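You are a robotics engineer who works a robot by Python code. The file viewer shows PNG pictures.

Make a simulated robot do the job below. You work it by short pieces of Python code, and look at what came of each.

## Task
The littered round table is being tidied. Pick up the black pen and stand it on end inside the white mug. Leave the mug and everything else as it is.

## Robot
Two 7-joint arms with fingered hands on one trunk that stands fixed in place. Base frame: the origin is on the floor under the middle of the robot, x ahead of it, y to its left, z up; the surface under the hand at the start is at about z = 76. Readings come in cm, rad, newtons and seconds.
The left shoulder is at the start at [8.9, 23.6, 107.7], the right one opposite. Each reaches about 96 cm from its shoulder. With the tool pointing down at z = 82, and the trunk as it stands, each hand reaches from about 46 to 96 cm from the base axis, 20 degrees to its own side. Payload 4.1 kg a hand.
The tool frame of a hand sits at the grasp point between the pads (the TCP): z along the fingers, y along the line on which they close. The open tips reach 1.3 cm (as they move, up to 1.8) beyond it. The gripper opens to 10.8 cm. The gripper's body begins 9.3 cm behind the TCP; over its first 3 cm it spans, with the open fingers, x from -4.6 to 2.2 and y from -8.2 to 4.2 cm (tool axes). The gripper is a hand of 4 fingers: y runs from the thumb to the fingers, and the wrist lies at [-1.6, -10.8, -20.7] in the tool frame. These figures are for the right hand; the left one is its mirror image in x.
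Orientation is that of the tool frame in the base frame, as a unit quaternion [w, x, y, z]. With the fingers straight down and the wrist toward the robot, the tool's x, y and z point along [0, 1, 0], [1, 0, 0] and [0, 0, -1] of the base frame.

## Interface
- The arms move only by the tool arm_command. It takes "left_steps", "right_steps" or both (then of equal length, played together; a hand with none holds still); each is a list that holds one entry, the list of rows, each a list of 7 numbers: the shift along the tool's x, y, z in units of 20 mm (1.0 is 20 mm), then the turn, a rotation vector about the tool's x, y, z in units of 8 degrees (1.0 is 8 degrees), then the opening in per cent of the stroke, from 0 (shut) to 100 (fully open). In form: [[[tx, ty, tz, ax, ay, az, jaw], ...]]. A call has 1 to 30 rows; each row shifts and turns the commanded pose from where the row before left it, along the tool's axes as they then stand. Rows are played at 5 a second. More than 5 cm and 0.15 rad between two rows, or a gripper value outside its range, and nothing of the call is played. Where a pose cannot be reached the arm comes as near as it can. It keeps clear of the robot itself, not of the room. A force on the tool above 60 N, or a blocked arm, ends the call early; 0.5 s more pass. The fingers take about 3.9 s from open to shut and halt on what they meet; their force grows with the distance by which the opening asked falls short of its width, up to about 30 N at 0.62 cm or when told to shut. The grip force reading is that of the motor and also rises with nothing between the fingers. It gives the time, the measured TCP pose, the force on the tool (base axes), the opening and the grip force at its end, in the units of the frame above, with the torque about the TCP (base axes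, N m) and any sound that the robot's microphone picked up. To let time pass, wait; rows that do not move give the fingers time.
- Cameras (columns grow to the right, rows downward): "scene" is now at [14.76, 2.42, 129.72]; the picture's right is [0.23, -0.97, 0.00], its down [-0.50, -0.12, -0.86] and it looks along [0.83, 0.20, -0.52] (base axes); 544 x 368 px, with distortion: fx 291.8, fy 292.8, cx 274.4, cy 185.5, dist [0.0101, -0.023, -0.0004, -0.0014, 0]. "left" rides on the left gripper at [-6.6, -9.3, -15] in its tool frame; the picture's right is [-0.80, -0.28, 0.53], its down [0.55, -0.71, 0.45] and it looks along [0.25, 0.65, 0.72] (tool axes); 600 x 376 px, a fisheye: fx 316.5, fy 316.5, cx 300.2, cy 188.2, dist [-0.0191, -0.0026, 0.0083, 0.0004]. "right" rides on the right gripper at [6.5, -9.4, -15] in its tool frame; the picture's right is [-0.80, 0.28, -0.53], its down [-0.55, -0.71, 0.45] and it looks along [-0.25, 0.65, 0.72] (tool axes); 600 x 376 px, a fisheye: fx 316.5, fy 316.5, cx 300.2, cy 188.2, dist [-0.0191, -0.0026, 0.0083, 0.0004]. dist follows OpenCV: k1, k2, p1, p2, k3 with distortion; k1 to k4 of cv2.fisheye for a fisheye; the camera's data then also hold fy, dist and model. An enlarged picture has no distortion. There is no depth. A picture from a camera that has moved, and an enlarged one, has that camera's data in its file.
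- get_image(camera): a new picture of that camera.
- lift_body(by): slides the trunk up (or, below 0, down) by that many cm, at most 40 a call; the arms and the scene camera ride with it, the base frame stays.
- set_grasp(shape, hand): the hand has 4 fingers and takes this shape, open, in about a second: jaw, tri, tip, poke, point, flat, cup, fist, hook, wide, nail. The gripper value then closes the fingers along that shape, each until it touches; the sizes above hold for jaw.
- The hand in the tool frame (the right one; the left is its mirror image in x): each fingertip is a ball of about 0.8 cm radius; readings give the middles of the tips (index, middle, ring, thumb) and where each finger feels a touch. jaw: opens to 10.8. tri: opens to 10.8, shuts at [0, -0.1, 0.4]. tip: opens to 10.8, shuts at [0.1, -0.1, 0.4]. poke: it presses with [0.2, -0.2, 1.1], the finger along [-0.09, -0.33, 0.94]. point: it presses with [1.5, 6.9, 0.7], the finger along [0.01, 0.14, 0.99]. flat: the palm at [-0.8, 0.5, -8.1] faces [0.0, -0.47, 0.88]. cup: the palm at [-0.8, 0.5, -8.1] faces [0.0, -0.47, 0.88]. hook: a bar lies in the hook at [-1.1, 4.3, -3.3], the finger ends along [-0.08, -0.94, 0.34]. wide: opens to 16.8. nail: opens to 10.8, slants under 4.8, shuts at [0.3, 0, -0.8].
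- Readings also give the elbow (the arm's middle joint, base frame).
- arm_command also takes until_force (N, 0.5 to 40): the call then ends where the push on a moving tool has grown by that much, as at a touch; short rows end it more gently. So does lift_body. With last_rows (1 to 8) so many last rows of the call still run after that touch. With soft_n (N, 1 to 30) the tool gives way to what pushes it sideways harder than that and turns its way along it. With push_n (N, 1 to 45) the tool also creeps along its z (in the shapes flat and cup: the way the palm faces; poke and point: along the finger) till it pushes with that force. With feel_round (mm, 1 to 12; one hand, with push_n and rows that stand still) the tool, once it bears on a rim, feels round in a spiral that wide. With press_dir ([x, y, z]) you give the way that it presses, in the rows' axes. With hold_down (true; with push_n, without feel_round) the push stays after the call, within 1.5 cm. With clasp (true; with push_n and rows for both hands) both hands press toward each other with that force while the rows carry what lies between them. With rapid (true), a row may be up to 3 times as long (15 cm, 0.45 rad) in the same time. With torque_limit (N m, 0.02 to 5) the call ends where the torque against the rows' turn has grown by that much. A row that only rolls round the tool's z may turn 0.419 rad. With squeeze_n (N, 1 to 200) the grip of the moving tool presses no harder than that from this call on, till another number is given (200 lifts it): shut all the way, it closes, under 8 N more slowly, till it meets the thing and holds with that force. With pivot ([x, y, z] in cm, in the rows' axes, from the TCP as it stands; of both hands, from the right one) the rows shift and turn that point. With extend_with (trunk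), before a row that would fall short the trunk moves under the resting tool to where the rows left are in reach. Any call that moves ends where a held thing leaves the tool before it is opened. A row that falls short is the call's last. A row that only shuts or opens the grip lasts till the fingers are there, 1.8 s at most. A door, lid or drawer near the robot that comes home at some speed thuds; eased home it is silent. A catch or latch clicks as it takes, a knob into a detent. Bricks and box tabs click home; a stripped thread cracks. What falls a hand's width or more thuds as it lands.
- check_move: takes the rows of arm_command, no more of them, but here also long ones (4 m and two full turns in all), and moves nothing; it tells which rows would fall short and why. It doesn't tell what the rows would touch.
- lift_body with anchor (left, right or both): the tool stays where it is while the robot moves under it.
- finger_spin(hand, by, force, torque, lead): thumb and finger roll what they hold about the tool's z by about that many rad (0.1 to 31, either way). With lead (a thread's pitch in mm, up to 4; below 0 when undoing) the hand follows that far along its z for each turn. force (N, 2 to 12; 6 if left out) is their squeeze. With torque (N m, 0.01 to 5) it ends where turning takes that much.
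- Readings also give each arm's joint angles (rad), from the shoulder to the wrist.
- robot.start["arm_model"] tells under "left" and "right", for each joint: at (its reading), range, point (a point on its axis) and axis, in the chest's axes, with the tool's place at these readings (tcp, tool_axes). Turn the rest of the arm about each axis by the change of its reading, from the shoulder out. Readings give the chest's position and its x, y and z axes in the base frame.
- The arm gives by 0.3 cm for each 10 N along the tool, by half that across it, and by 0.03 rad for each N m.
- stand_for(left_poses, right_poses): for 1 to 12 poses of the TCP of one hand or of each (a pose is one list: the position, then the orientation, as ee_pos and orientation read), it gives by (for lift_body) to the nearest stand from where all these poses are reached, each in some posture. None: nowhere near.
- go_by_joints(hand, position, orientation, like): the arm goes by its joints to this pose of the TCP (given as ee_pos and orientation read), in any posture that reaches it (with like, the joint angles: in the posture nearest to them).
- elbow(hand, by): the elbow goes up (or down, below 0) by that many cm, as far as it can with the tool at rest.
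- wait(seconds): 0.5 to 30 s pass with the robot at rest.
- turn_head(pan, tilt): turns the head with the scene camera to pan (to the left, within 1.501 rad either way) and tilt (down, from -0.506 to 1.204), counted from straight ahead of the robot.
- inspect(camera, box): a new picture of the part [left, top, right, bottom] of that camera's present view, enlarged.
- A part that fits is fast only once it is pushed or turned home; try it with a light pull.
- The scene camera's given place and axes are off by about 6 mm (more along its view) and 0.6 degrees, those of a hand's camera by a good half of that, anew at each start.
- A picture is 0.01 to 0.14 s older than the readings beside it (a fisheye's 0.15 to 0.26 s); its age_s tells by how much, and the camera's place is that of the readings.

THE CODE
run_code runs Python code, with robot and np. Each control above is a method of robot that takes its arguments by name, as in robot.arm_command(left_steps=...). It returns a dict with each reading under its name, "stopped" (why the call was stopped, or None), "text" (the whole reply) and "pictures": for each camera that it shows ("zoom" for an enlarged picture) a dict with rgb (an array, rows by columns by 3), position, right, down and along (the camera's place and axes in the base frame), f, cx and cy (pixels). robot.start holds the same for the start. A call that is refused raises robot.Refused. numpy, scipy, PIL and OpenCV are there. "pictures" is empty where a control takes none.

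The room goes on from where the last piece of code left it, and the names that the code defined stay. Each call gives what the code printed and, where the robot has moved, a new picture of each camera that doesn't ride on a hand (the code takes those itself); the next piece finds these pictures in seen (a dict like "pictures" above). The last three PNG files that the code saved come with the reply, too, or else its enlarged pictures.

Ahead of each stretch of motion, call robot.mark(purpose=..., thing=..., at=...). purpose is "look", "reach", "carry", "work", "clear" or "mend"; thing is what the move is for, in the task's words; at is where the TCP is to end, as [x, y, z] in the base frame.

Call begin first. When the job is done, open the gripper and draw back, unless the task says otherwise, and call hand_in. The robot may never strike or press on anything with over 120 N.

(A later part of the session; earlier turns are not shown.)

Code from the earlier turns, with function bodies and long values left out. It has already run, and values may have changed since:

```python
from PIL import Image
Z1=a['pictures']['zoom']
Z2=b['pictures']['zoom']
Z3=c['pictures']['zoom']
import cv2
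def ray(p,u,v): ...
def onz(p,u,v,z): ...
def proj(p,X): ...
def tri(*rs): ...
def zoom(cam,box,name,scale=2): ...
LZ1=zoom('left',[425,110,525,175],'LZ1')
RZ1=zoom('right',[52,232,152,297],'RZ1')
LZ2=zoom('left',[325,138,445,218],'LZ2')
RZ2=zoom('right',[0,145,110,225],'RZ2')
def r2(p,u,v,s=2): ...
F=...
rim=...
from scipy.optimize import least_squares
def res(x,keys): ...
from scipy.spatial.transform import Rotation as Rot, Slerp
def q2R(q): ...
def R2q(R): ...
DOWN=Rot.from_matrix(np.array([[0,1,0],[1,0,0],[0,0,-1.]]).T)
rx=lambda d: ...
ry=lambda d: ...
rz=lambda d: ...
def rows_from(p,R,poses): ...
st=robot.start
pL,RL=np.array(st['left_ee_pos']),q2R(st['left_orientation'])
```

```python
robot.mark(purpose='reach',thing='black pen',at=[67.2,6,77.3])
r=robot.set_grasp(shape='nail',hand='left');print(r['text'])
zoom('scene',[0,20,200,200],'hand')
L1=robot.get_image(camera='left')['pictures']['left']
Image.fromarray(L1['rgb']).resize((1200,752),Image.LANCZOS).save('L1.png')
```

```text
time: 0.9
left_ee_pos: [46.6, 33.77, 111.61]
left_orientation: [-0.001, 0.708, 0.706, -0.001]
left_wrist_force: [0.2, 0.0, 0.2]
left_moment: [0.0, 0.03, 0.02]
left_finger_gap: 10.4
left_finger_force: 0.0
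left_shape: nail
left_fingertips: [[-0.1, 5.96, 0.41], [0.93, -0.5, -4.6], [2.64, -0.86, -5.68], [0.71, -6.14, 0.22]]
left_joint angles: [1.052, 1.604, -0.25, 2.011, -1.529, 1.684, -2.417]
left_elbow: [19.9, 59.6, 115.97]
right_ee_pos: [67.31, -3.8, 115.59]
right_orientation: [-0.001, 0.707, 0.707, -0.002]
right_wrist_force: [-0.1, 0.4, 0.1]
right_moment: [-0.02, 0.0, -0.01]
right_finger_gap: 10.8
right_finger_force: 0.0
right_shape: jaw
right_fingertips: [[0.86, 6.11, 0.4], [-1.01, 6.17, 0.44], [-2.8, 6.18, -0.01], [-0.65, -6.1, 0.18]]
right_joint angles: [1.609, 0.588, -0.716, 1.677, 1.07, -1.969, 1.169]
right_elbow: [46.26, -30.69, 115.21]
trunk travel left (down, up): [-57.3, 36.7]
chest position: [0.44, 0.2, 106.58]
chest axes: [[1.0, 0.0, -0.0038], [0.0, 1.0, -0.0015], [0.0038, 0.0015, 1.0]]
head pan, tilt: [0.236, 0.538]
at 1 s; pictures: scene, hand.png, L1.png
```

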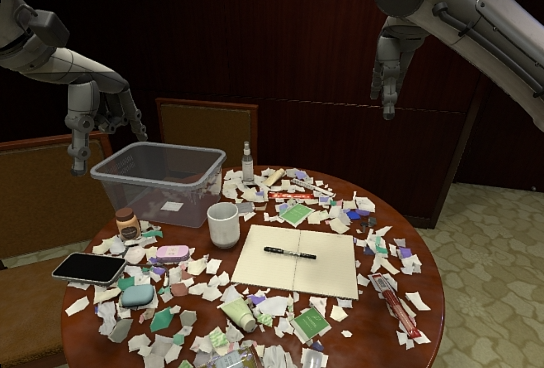

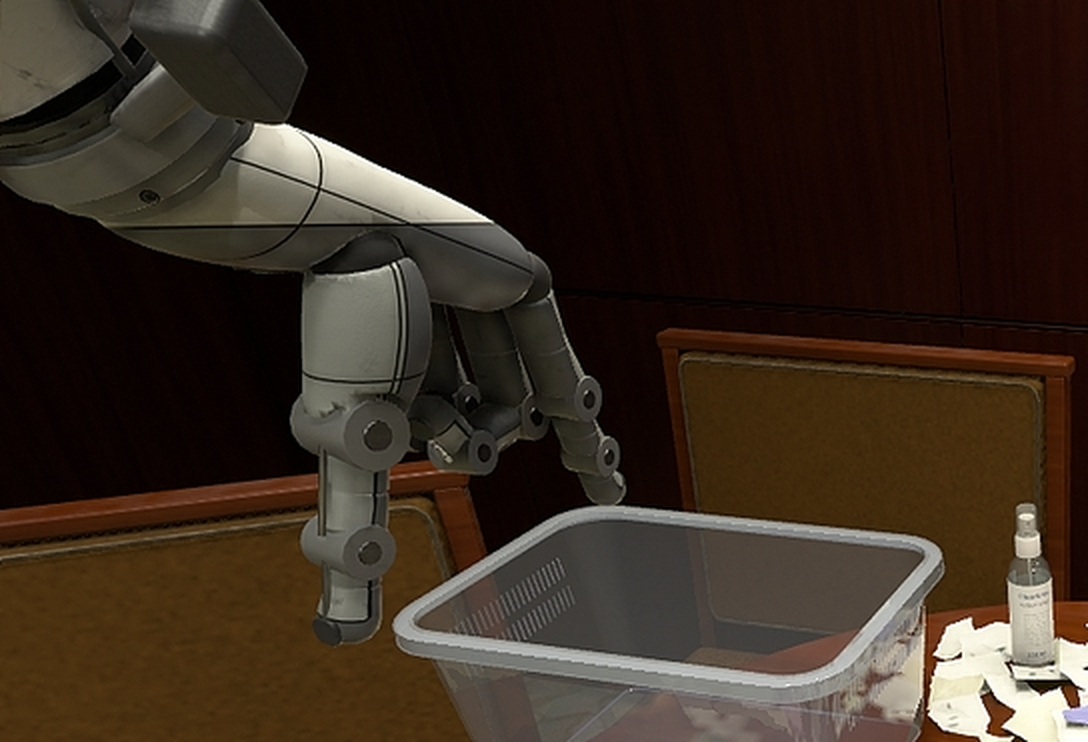

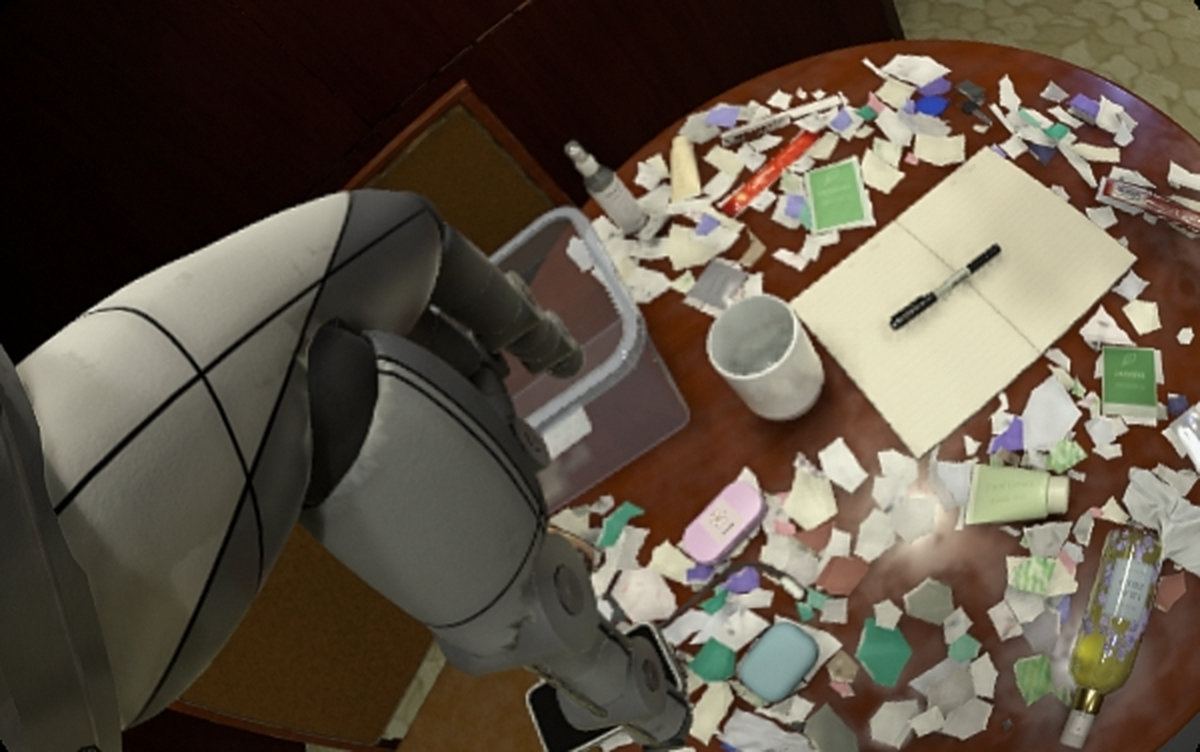

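```python
def ease(n):
    t=np.arange(1,n+1)/n; return t*t*(3-2*t)
def line(p0,R0_,p1,R1,n,j0,j1=None):
    j1=j0 if j1 is None else j1
    sl=Slerp([0,1],Rot.concatenate([R0_,R1]))
    return [(np.array(p0)+(np.array(p1)-np.array(p0))*s,sl(min(s,1)),j0+(j1-j0)*(i+1)/n) for i,s in enumerate(ease(n))]
def pose(r): return np.array(r['left_ee_pos']),q2R(r['left_orientation'])
def show(r):
    print('stopped',r['stopped'])
    print('\n'.join(l for l in r['text'].split('\n') if not l.startswith(('right_','chest a','head','trunk'))))
p,R=pose(r)
rows=rows_from(p,R,line(p,R,[67.2,5.5,83.5],rx(24)*DOWN,17,96,23))
ck=robot.check_move(left_steps=[rows]);print(ck['text'])
if 'every row is in reach' in ck['text']:
    r=robot.arm_command(left_steps=[rows]);show(r)
    L2=robot.get_image(camera='left')['pictures']['left']
    Image.fromarray(L2['rgb']).resize((1200,752),Image.LANCZOS).save('L2.png')
    SZ4=zoom('scene',[255,205,345,270],'SZ4')
```

```text
every row is in reach
left fingertips at the last pose, as now bent (base frame): [[73.2, 5.6, 83.2], [66.8, 4.5, 88.1], [66.4, 5.7, 89.8], [61.1, 6.2, 83.6]]
stopped None
time: 5.4
left_ee_pos: [67.39, 5.6, 83.44]
left_orientation: [-0.146, 0.691, 0.692, 0.148]
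left_wrist_force: [0.0, -0.1, -0.1]
left_moment: [0.0, -0.02, -0.02]
left_finger_gap: 2.57
left_finger_force: 0.0
left_shape: nail
left_fingertips: [[-0.19, 1.99, -0.7], [0.94, -0.38, -4.92], [2.73, -0.7, -5.96], [-0.02, -2.13, -0.94]]
left_joint angles: [1.44, 0.541, -1.211, 1.518, -2.379, 1.71, -2.101]
left_elbow: [46.9, 30.5, 106.52]
left joints allow a turn about the tool's z of: [0.698, -1.745]
chest position: [0.56, -0.01, 106.67]
at 5 s; pictures: scene, L2.png, SZ4.png
```

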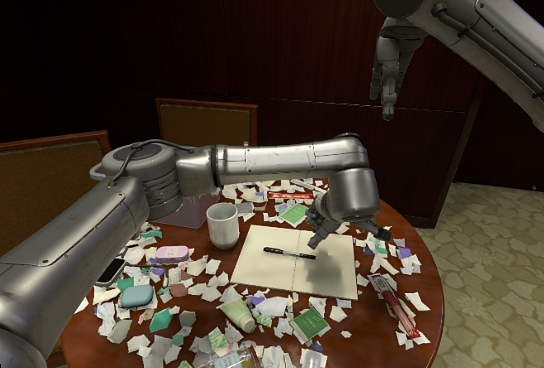

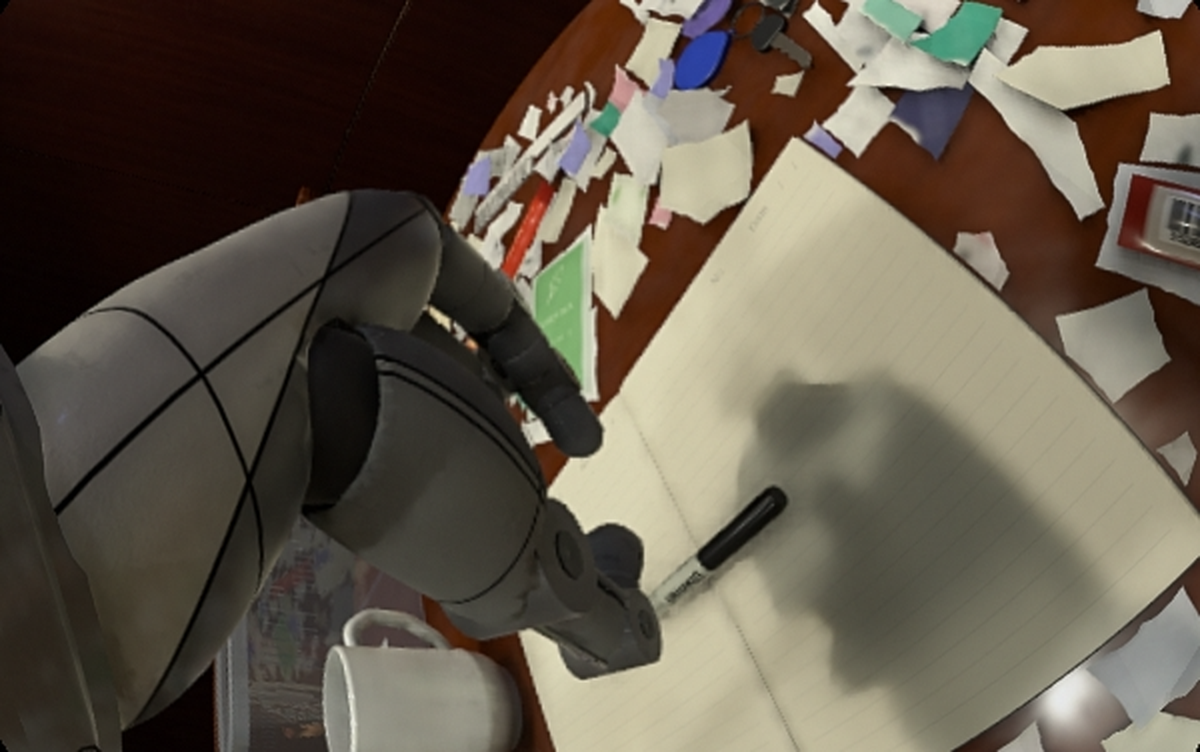

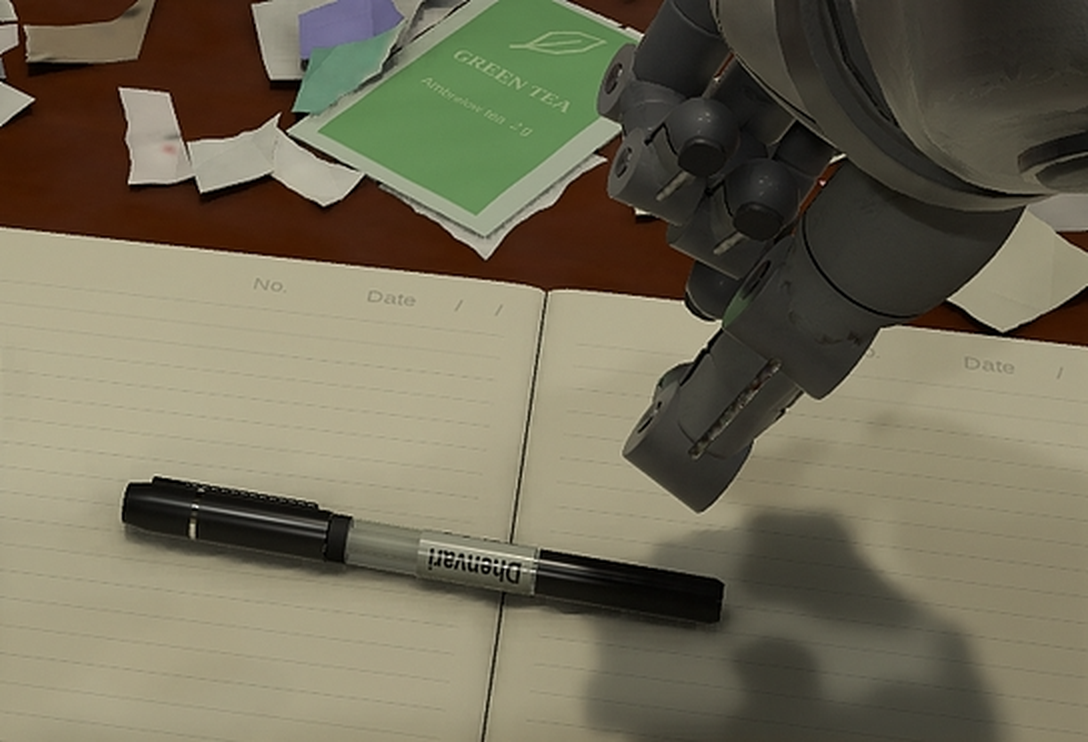

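```python
LZ3=zoom('left',[255,185,415,345],'LZ3')
LZ4=zoom('left',[150,296,280,376],'LZ4')
R1=robot.get_image(camera='right')['pictures']['right']
Image.fromarray(R1['rgb']).resize((1200,752),Image.LANCZOS).save('R1.png')
```

```text
at 5 s; pictures: LZ3.png, LZ4.png, R1.png
```

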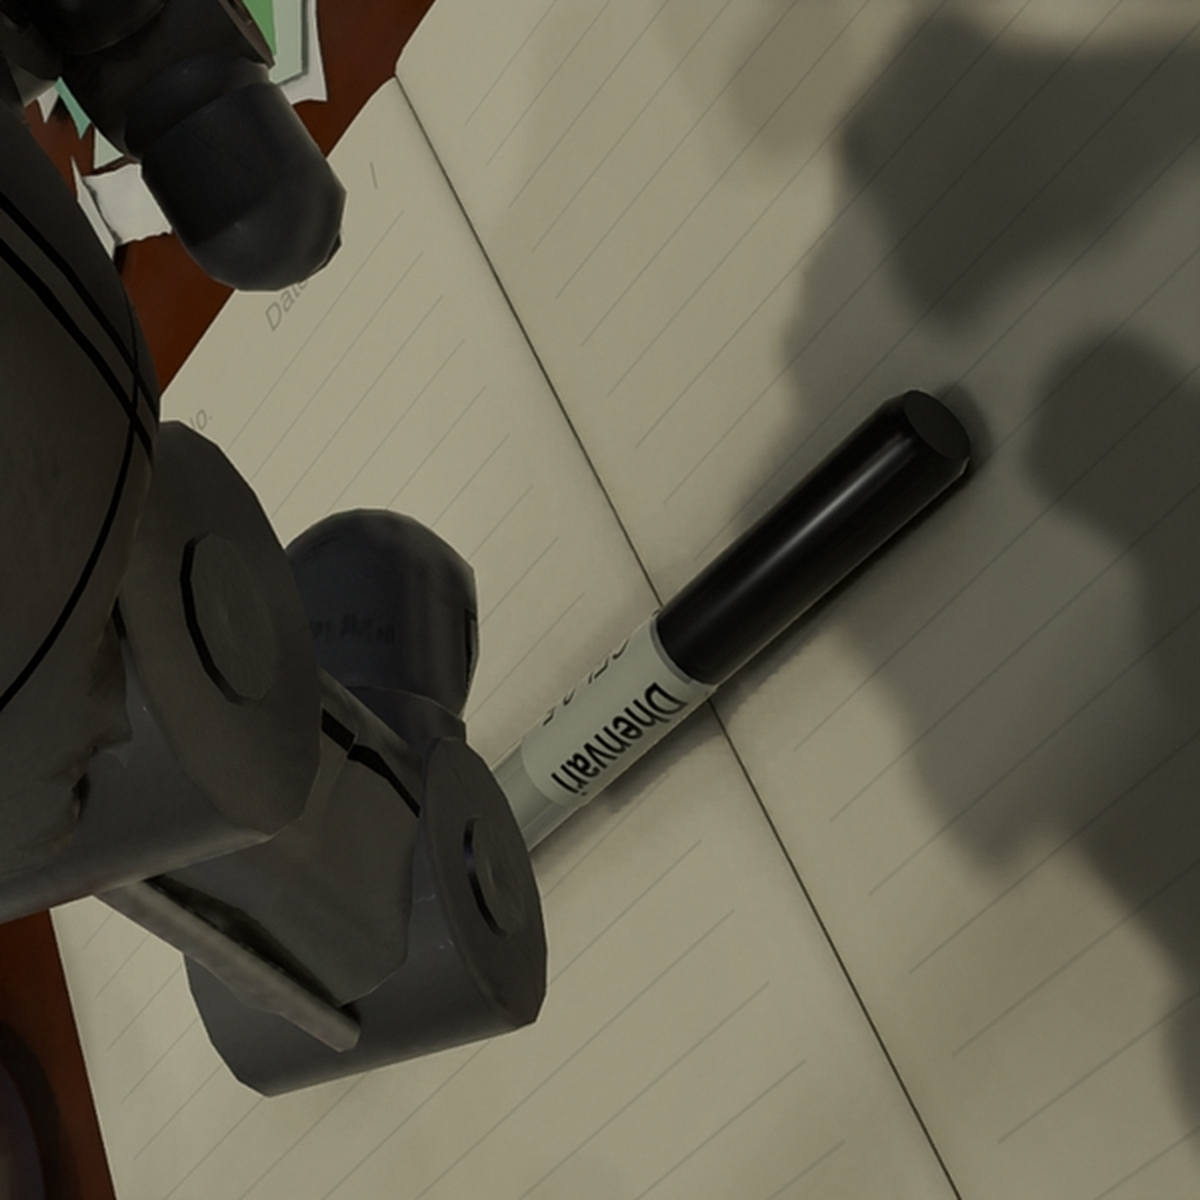

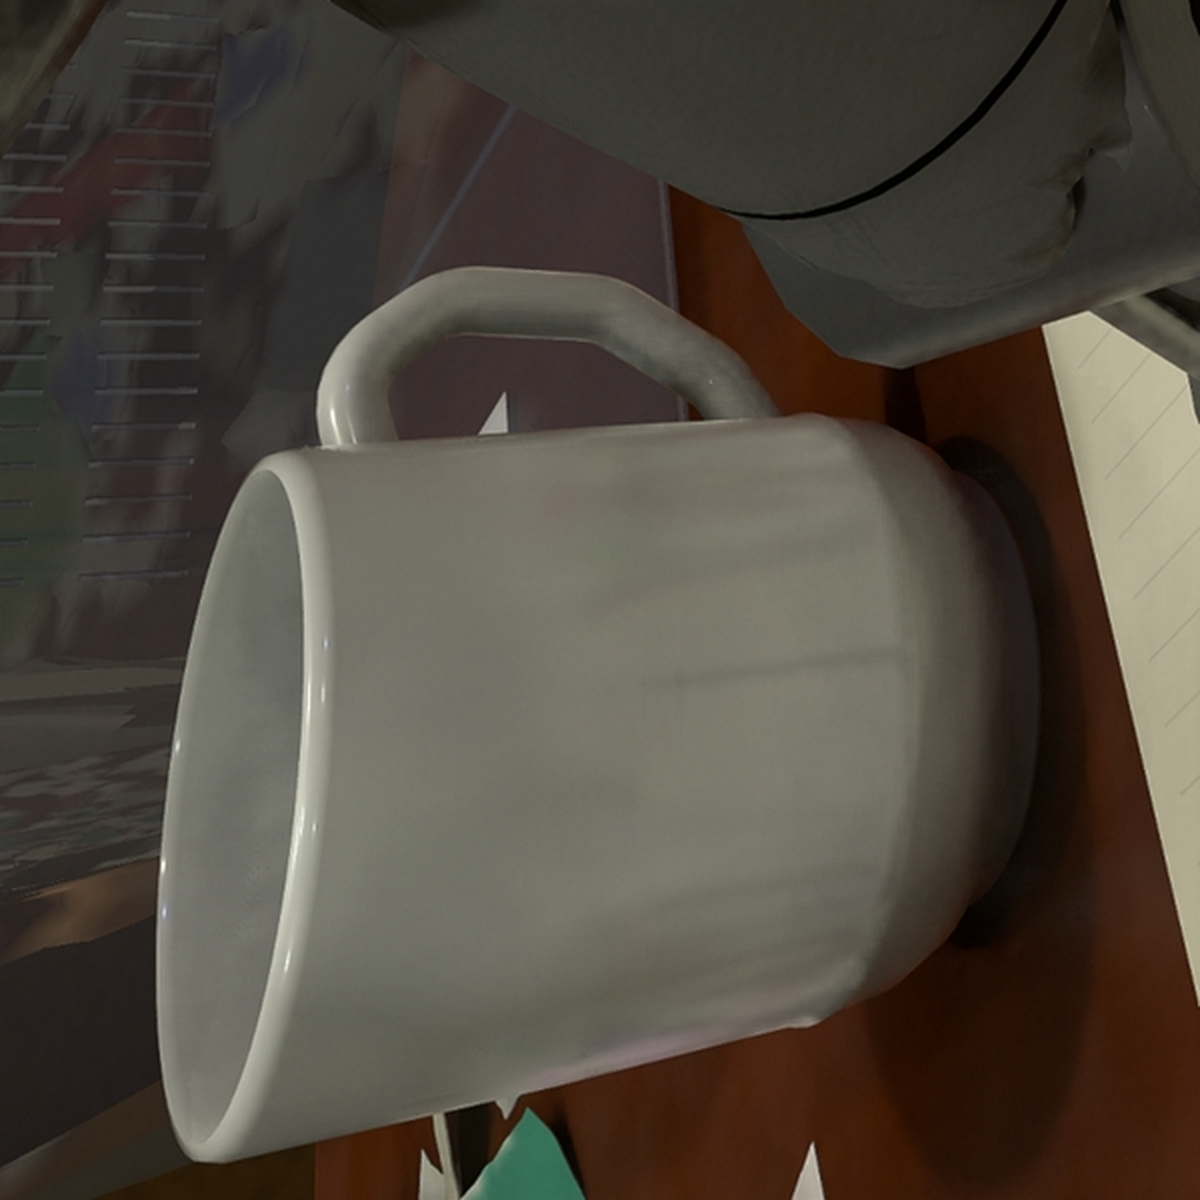

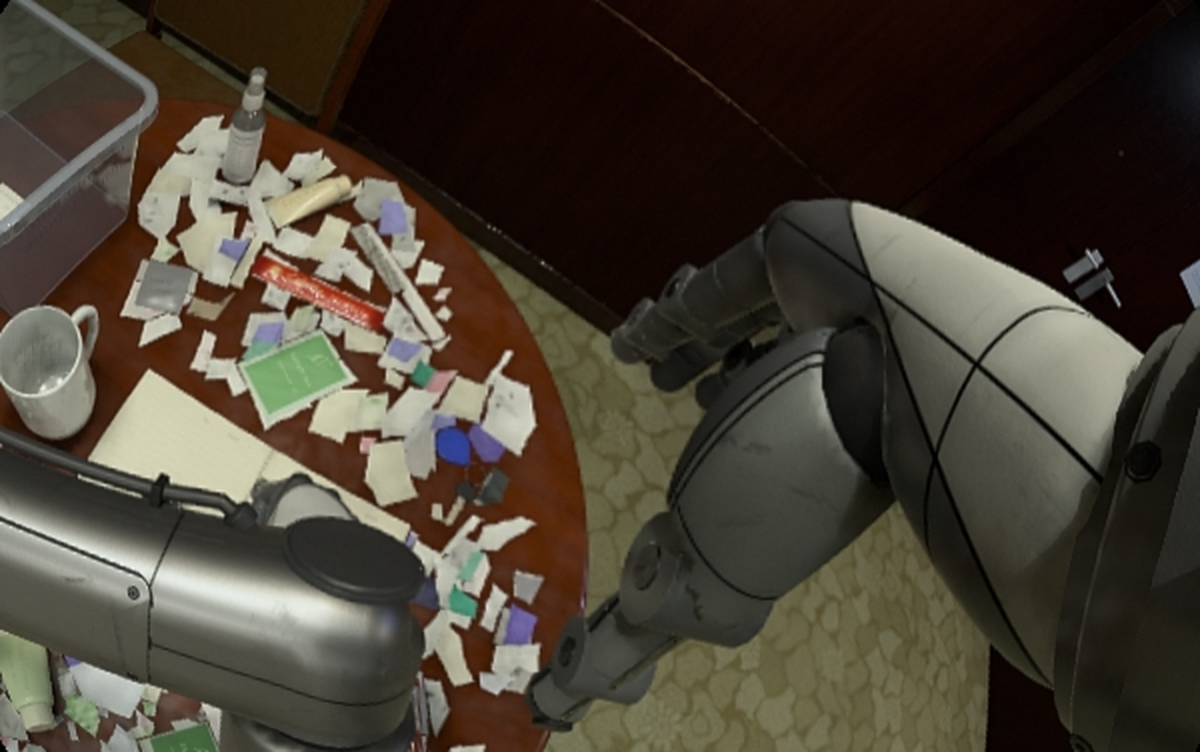

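```python
p,R=pose(r)
tips=np.array(r['left_fingertips'])
for i in (0,3): print('tip proj',(proj(LZ3,p+R.apply(tips[i]))+.5)*2-.5)
F['tail'].append((LZ3,937,425));F['spinefar'].append((LZ3,396,76))
camof={id(x):'L' for x in (LZ1,LZ2,LZ3,LZ4)};camof.update({id(x):'R' for x in (RZ1,RZ2)});camof.update({id(x):'S' for x in (Z1,Z2,Z3,SZ4)})
rim['L2']=(LZ4,[(278,462),(305,520),(316,650),(308,820),(280,990),(240,1110),(203,1152),(168,1080),(160,950),(178,740),(215,580)])
def corr(pc,e):
    M=np.array([pc['right'],pc['down'],pc['along']]).T
    q=dict(pc);q['position']=pc['position']+M@e[:3]
    M2=M@Rot.from_rotvec(e[3:]).as_matrix();q['right'],q['down'],q['along']=M2.T
    return q
names=list(F)
known=[(LZ3,p+R.apply(tips[0]),262,207),(LZ3,p+R.apply(tips[3]),376,610)]
def resid(x):
    E={'L':x[0:6],'R':x[6:12],'S':x[12:18]};out=[]
    for k,s in (('L',.55),('R',.55),('S',1)):
        out+=list(E[k][:3]/(0.45*s))+list(E[k][3:]/(0.008*s))
    for i,n in enumerate(names):
        X=x[22+3*i:25+3*i]
        for pc,u,v in F[n]:
            o,d=r2(corr(pc,E[camof[id(pc)]]),u,v);out+=list(np.cross(X-o,d)/0.06)
    for pc,X,u,v in known:
        o,d=r2(corr(pc,E[camof[id(pc)]]),u,v);out+=list(np.cross(X-o,d)/0.08)
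    m=x[18:22]
    for pc,pts in rim.values():
        q=corr(pc,E[camof[id(pc)]])
        for u,v in pts:
            o,d=r2(q,u,v);X=o+d*(m[2]-o[2])/d[2]
            n=(X[:2]-m[:2]);rr=np.linalg.norm(n);n=n/rr
            out.append((rr-m[3])/np.hypot(1,(d[:2]@n)/d[2])/0.12)
    return out
x0=np.r_[np.zeros(18),68.5,28,86,3.7,np.concatenate([tri(*[r2(*a) for a in F[n]])[0] for n in names])]
s=least_squares(resid,x0);x=s.x
print(np.std(s.fun),x[:18].reshape(3,6),'mug',x[18:22])
E={'L':x[0:6],'R':x[6:12],'S':x[12:18]};MUG=x[18:22]
P={n:x[22+3*i:25+3*i] for i,n in enumerate(names)};print(P)
q=corr(LZ3,E['L'])
for nm,uv in (('IP centre',(488,872)),('IP rim',(545,950)),('IP rim',(535,870)),('IP rim',(505,795))):
    o,d=r2(q,*uv);o=R.inv().apply(o-p);d=R.inv().apply(d)
    print(nm,[o+d*(xx-o[0])/d[0] for xx in (-0.9,-0.6)])
qs=corr(SZ4,E['S'])
for a_,b_ in (((540,1020),(700,513)),((268,1096),(623,455))):
    X,e=tri(r2(q,*a_),r2(qs,*b_));print(R.inv().apply(X-p),e)
```

```text
tip proj [236.18  217.116]
tip proj [331.103 608.224]
0.4567725605105588 [[-0.294  0.175  0.69   0.002  0.     0.002]
 [-0.009  0.229 -0.439 -0.001 -0.005 -0.003]
 [ 0.063  0.196 -0.874 -0.009  0.001 -0.003]] mug [67.945 28.321 86.523  3.677]
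{'cap': array([66.707, 17.452, 77.417]), 'tail': array([66.93 ,  4.173, 77.365]), 'label': array([66.816,  8.173, 77.469]), 'spinefar': array([76.987,  9.611, 76.646]), 'spinenear': array([56.453,  8.135, 76.728]), 'nbcorner': array([75.931, 23.674, 76.803]), 'wipe1': array([82.357, 25.113, 76.444]), 'wipe2': array([87.17 , 27.44 , 76.481]), 'paper': array([81.292, 23.951, 76.732])}
IP centre [array([-0.9  , -4.807, -2.394]), array([-0.6  , -4.564, -1.71 ])]
IP rim [array([-0.9  , -5.242, -1.945]), array([-0.6  , -5.024, -1.236])]
IP rim [array([-0.9  , -4.679, -1.656]), array([-0.6  , -4.429, -0.931])]
IP rim [array([-0.9  , -4.169, -1.708]), array([-0.6  , -3.89 , -0.986])]
[-0.472 -5.437 -1.443] [np.float64(0.023840146907001532), np.float64(0.023840146907018855)]
[ 1.398 -5.206 -1.731] [np.float64(0.044766520323107455), np.float64(0.044766520323121006)]
at 5 s; pictures: none, as the robot has not moved
```

```python
known=[]
s=least_squares(resid,x0);x=s.x
print(np.std(s.fun),x[:18].reshape(3,6),'mug',x[18:22])
E={'L':x[0:6],'R':x[6:12],'S':x[12:18]};MUG=x[18:22]
P={n:x[22+3*i:25+3*i] for i,n in enumerate(names)};print(P)
im=np.array(Image.open('LZ3.png').convert('RGB'));im=(255*(im/255.)**0.6).astype(np.uint8)
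q=corr(LZ3,E['L'])
for i in (0,3):
    C=p+R.apply(tips[i]);d=C-q['position'];d/=np.linalg.norm(d);u=np.cross(d,[0,0,1]);u/=np.linalg.norm(u);v=np.cross(d,u)
    for t in np.linspace(0,6.28,60):
        cv2.circle(im,tuple(int(k) for k in proj(q,C+0.8*(np.cos(t)*u+np.sin(t)*v))*2),2,(255,0,0),-1)
Image.fromarray(im).save('ov.png')
for tilt in (28,):
  for yaw in (30,45,60):
    G=rx(tilt)*DOWN; U=rz(yaw)*rx(-85)*G
    poses=[([67.1,6,77.0],G,20),([67.1,6,84],G,0),([68.5,28,101],U,0),([68.5,28,88],U,0),([62,33,98],U,40)]
    print(tilt,yaw,robot.check_move(left_steps=[rows_from(p,R,poses)])['text'])
```

```text
0.44472978422186926 [[-0.163 -0.073  0.74   0.001  0.     0.004]
 [ 0.089  0.238 -0.345 -0.002 -0.003 -0.002]
 [ 0.205  0.155 -0.795 -0.01   0.002 -0.003]] mug [68.113 28.136 86.469  3.678]
{'cap': array([66.867, 17.264, 77.352]), 'tail': array([67.082,  3.977, 77.295]), 'label': array([66.967,  7.981, 77.404]), 'spinefar': array([77.15 ,  9.413, 76.57 ]), 'spinenear': array([56.594,  7.951, 76.672]), 'nbcorner': array([76.112, 23.486, 76.724]), 'wipe1': array([82.553, 24.923, 76.354]), 'wipe2': array([87.379, 27.25 , 76.383]), 'paper': array([81.483, 23.76 , 76.645])}
28 30 every row is in reach
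left fingertips at the last pose, as now bent (base frame): [[63.3, 34.3, 98.7], [59.1, 36.7, 100.1], [58.0, 38.1, 99.1], [59.6, 32.5, 98.6]]
28 45 every row is in reach
left fingertips at the last pose, as now bent (base frame): [[62.9, 34.7, 98.7], [58.2, 35.9, 100.1], [56.7, 36.9, 99.1], [59.8, 31.9, 98.6]]
28 60 every row is in reach
left fingertips at the last pose, as now bent (base frame): [[62.4, 34.9, 98.7], [57.5, 34.9, 100.1], [55.9, 35.5, 99.1], [60.1, 31.5, 98.6]]
at 5 s; pictures: scene, ov.png
```

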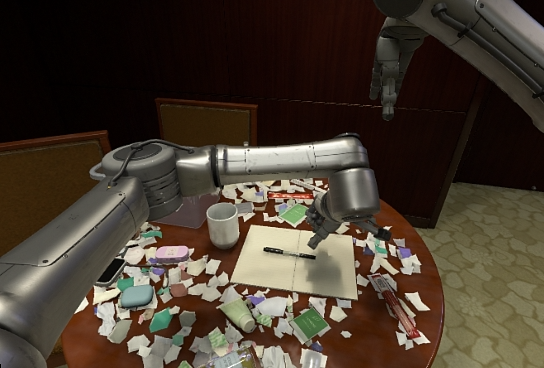

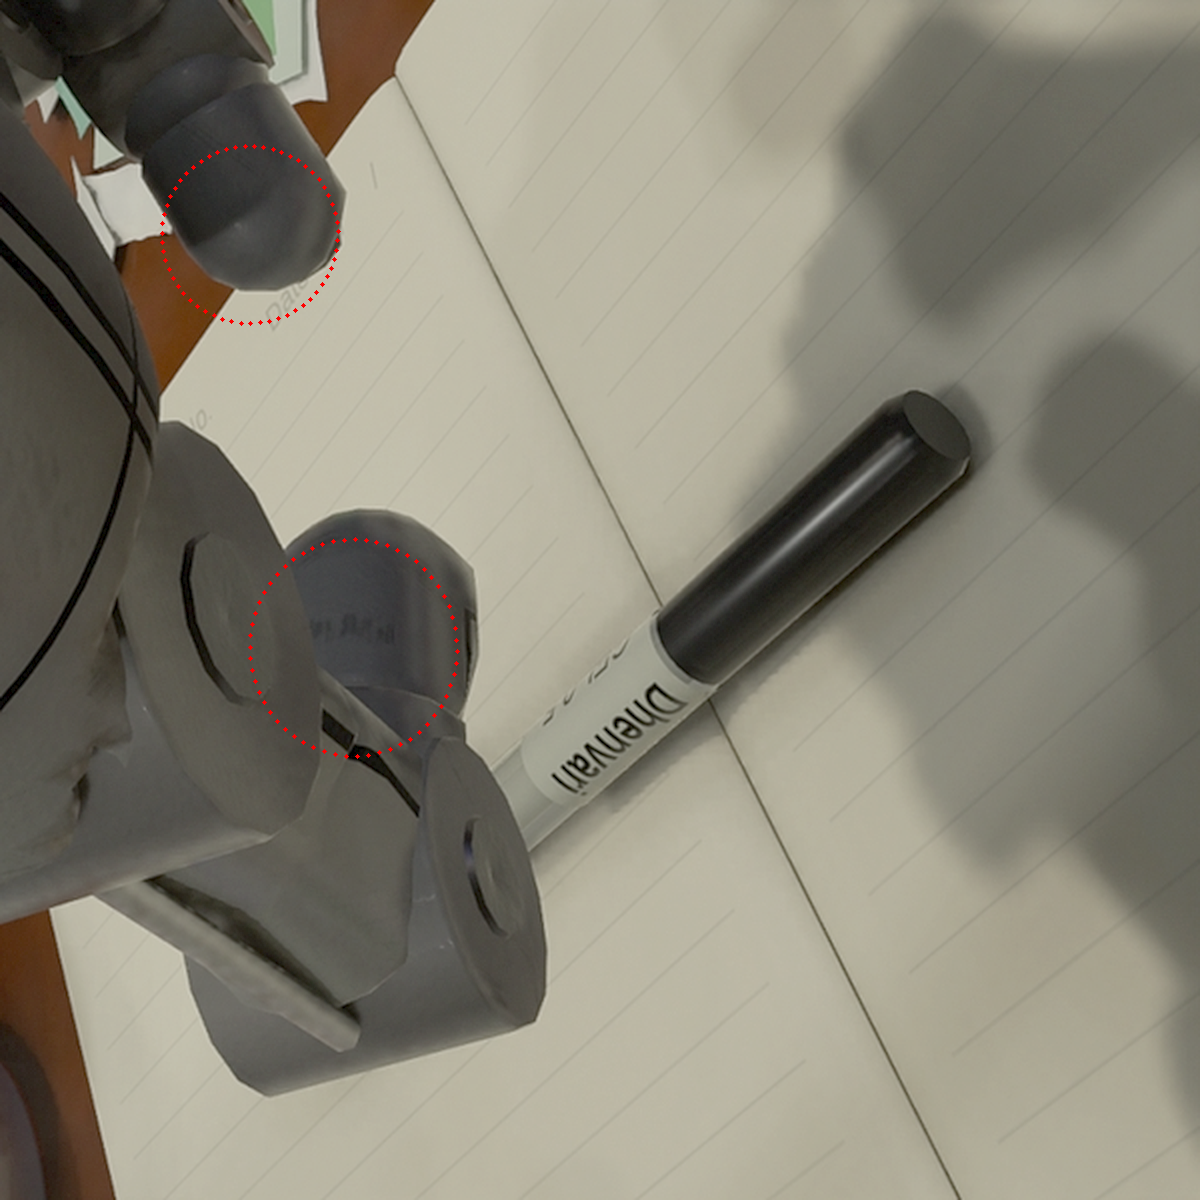

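```python
known=[(LZ3,p+R.apply(tips[0]),262,207),(LZ3,p+R.apply(tips[3]),376,610)]
x=least_squares(resid,x0).x
E={'L':x[0:6],'R':x[6:12],'S':x[12:18]};MUG=x[18:22]
P={n:x[22+3*i:25+3*i] for i,n in enumerate(names)}
G=rz(1)*rx(28)*DOWN
robot.mark(purpose='reach',thing='black pen',at=[66.95,6.7,77.1])
rows=rows_from(p,R,line(p,R,[66.98,6.7,77.65],G,7,23))
r=robot.arm_command(left_steps=[rows],until_force=3);show(r)
LZ5=zoom('left',[240,170,400,330],'LZ5')
SZ5=zoom('scene',[255,215,345,280],'SZ5')
p,R=pose(r);print(p+R.apply(np.array(r['left_fingertips'])))
```

```text
stopped None
time: 8.2
left_ee_pos: [66.74, 6.46, 77.68]
left_orientation: [-0.173, 0.679, 0.693, 0.169]
left_wrist_force: [-0.5, 0.5, -0.3]
left_moment: [0.04, 0.0, 0.0]
left_finger_gap: 2.57
left_finger_force: 0.0
left_shape: nail
left_fingertips: [[-0.19, 1.99, -0.7], [0.94, -0.38, -4.92], [2.73, -0.7, -5.96], [-0.02, -2.13, -0.94]]
left_joint angles: [1.415, 0.499, -1.335, 1.48, -2.414, 1.682, -2.04]
left_elbow: [46.71, 29.45, 105.21]
left joints allow a turn about the tool's z of: [0.873, -1.745]
chest position: [0.54, -0.03, 106.85]
[[68.74   6.005 78.208]
 [66.394  4.973 82.466]
 [66.053  6.059 84.225]
 [64.62   5.957 78.502]]
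at 8 s; pictures: scene, LZ5.png, SZ5.png
```

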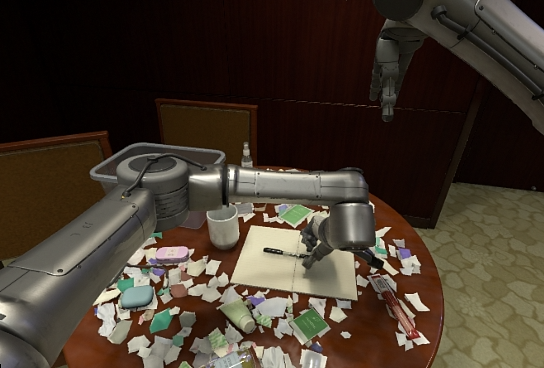

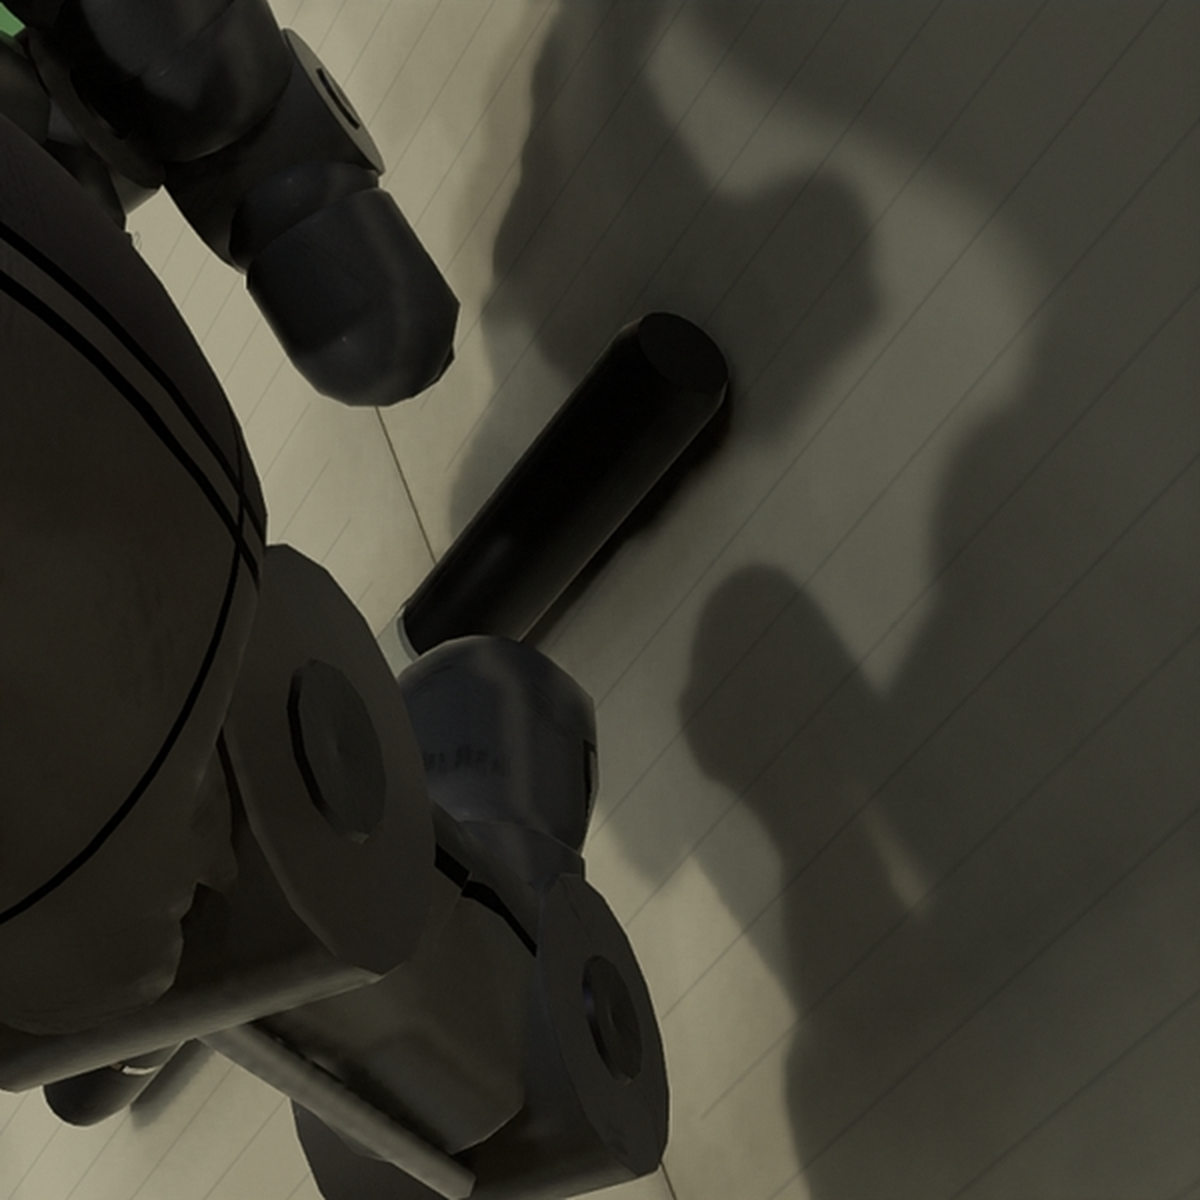

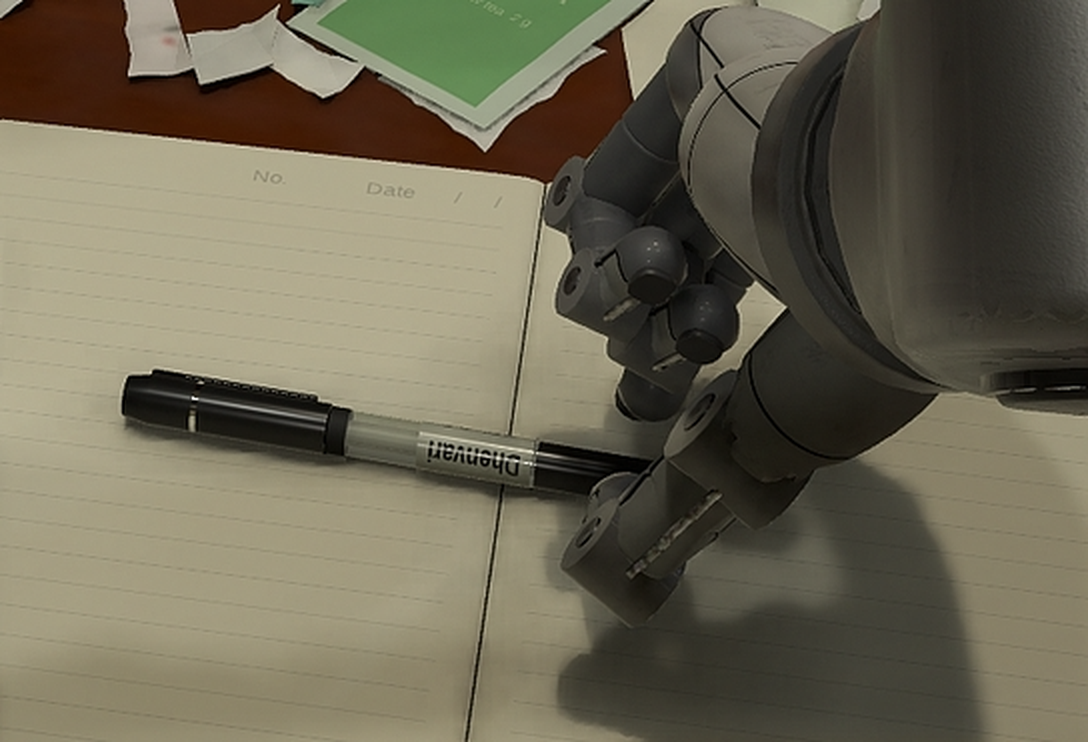

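```python
q=corr(LZ5,E['L']);o,d=r2(q,683,356);print('tail',o+d*(77.37-o[2])/d[2],tri((o,d),r2(corr(LZ3,E['L']),937,425),r2(corr(LZ1,E['L']),835,438)))
G=ry(-2.5)*rz(1)*rx(28)*DOWN
rows=rows_from(p,R,[([66.85,6.5,77.45],Slerp([0,1],Rot.concatenate([R,G]))(.5),23),([66.95,6.52,77.25],G,23)])+[[0,0,0,0,0,0,23]]*2
dn=[float(v) for v in G.inv().apply([0,0,-1])]
r=robot.arm_command(left_steps=[rows],push_n=3,press_dir=dn);show(r)
LZ6=zoom('left',[240,170,400,330],'LZ6')
p,R=pose(r);print(p+R.apply(np.array(r['left_fingertips'])))
```

```text
tail [66.876  3.971 77.37 ] (array([66.96 ,  4.111, 77.292]), [np.float64(0.04918046487365042), np.float64(0.05590241613141124), np.float64(0.011261921473187896)])
stopped None
time: 9.3
left_ee_pos: [66.94, 6.54, 76.83]
left_orientation: [-0.159, 0.677, 0.694, 0.186]
left_wrist_force: [-0.1, 0.2, 0.0]
left_mean force: [-0.03, 0.08, 0.15]
left_moment: [-0.02, 0.0, -0.02]
left_finger_gap: 2.57
left_finger_force: 0.1
left_shape: nail
left_fingertips: [[-0.19, 1.99, -0.7], [0.94, -0.38, -4.92], [2.73, -0.7, -5.96], [-0.02, -2.13, -0.94]]
left_joint angles: [1.407, 0.496, -1.36, 1.501, -2.461, 1.67, -2.0]
left_elbow: [46.94, 29.19, 104.93]
left joints allow a turn about the tool's z of: [0.873, -1.745]
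chest position: [0.53, -0.02, 106.85]
[[68.912  6.069 77.442]
 [66.376  5.033 81.589]
 [65.966  6.112 83.336]
 [64.784  6.047 77.557]]
at 9 s; pictures: scene, LZ6.png
```

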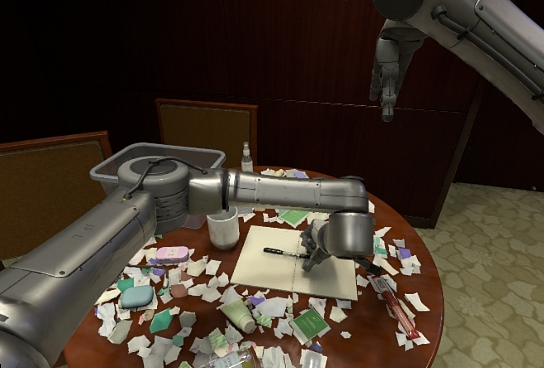

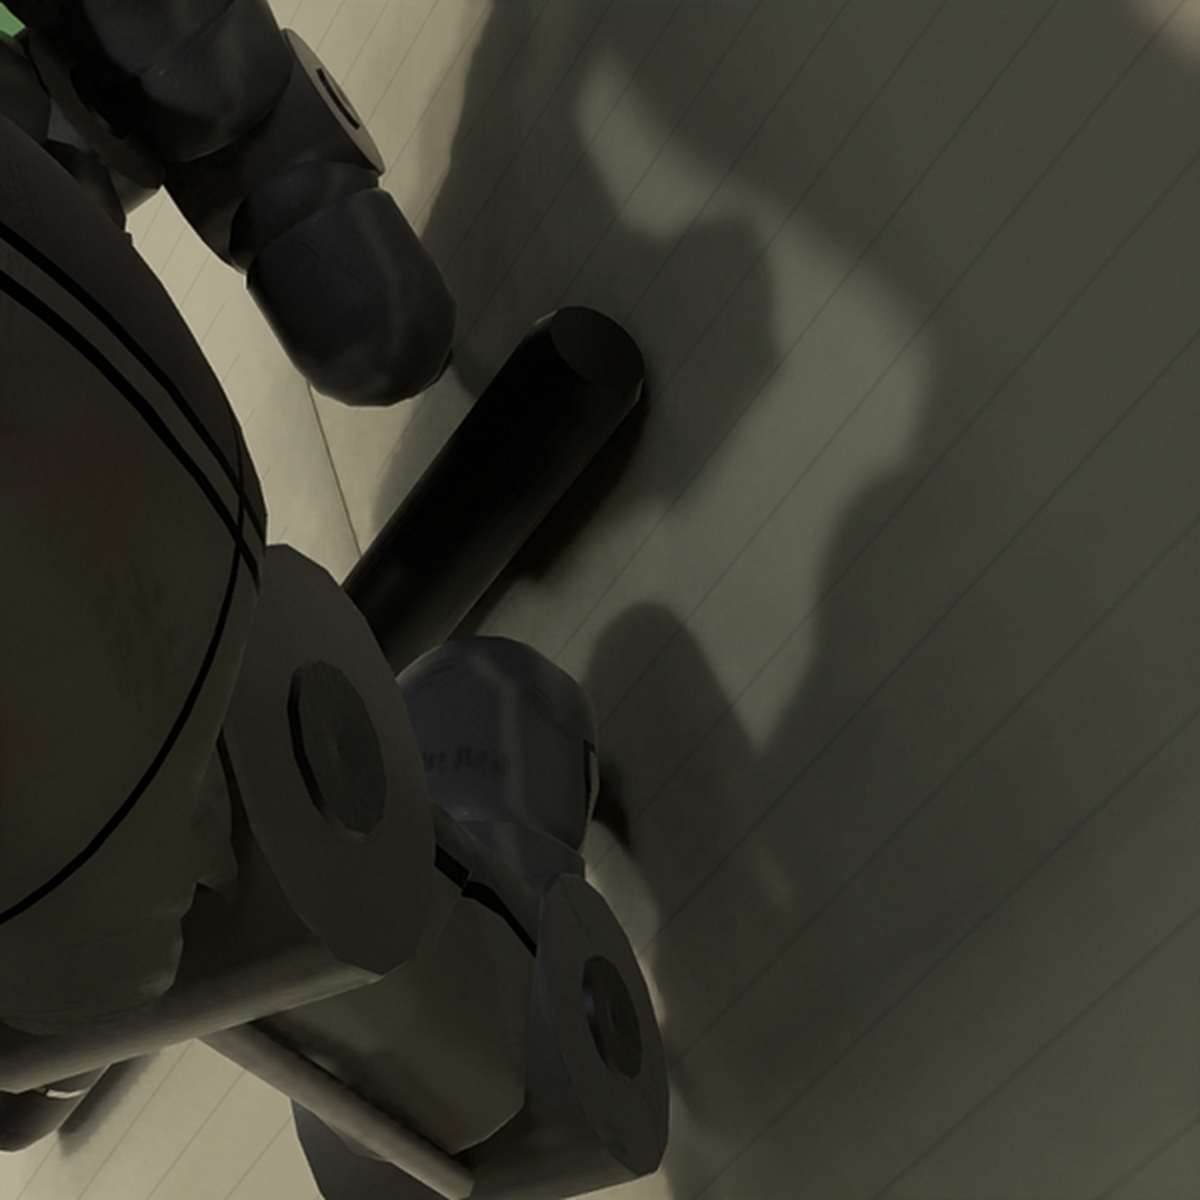

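```python
r=robot.arm_command(left_steps=[[[0,0,0,0,0,0,23]]*3+[[0,0,0,0,0,0,0]]*3],push_n=3,press_dir=dn,squeeze_n=7);show(r)
LZ7=zoom('left',[240,170,400,330],'LZ7')
SZ7=zoom('scene',[255,215,345,280],'SZ7')
p,R=pose(r);print(p+R.apply(np.array(r['left_fingertips'])))
```

```text
stopped None
time: 12.2
left_ee_pos: [66.99, 6.6, 76.77]
left_orientation: [-0.159, 0.677, 0.694, 0.186]
left_wrist_force: [-0.1, 0.5, 2.8]
left_mean force: [0.39, 0.14, 3.09]
left_moment: [-0.06, -0.01, 0.0]
left_finger_gap: 0.3
left_finger_force: 6.7
left_shape: nail
left_fingertips: [[-0.26, 1.04, -0.65], [0.86, -0.39, -6.06], [2.73, -0.65, -6.97], [-0.15, -1.01, -0.88]]
left_touch: [[-0.16, 0.54, -0.42], -, -, [-0.15, -0.42, -0.31]]
left_joint angles: [1.405, 0.496, -1.36, 1.501, -2.461, 1.669, -2.0]
left_elbow: [46.94, 29.19, 104.93]
left joints allow a turn about the tool's z of: [0.873, -1.745]
chest position: [0.5, -0.02, 106.86]
[[68.017  6.078 77.264]
 [66.384  4.482 82.494]
 [66.034  5.695 84.168]
 [65.959  6.037 77.43 ]]
at 12 s; pictures: scene, LZ7.png, SZ7.png
```

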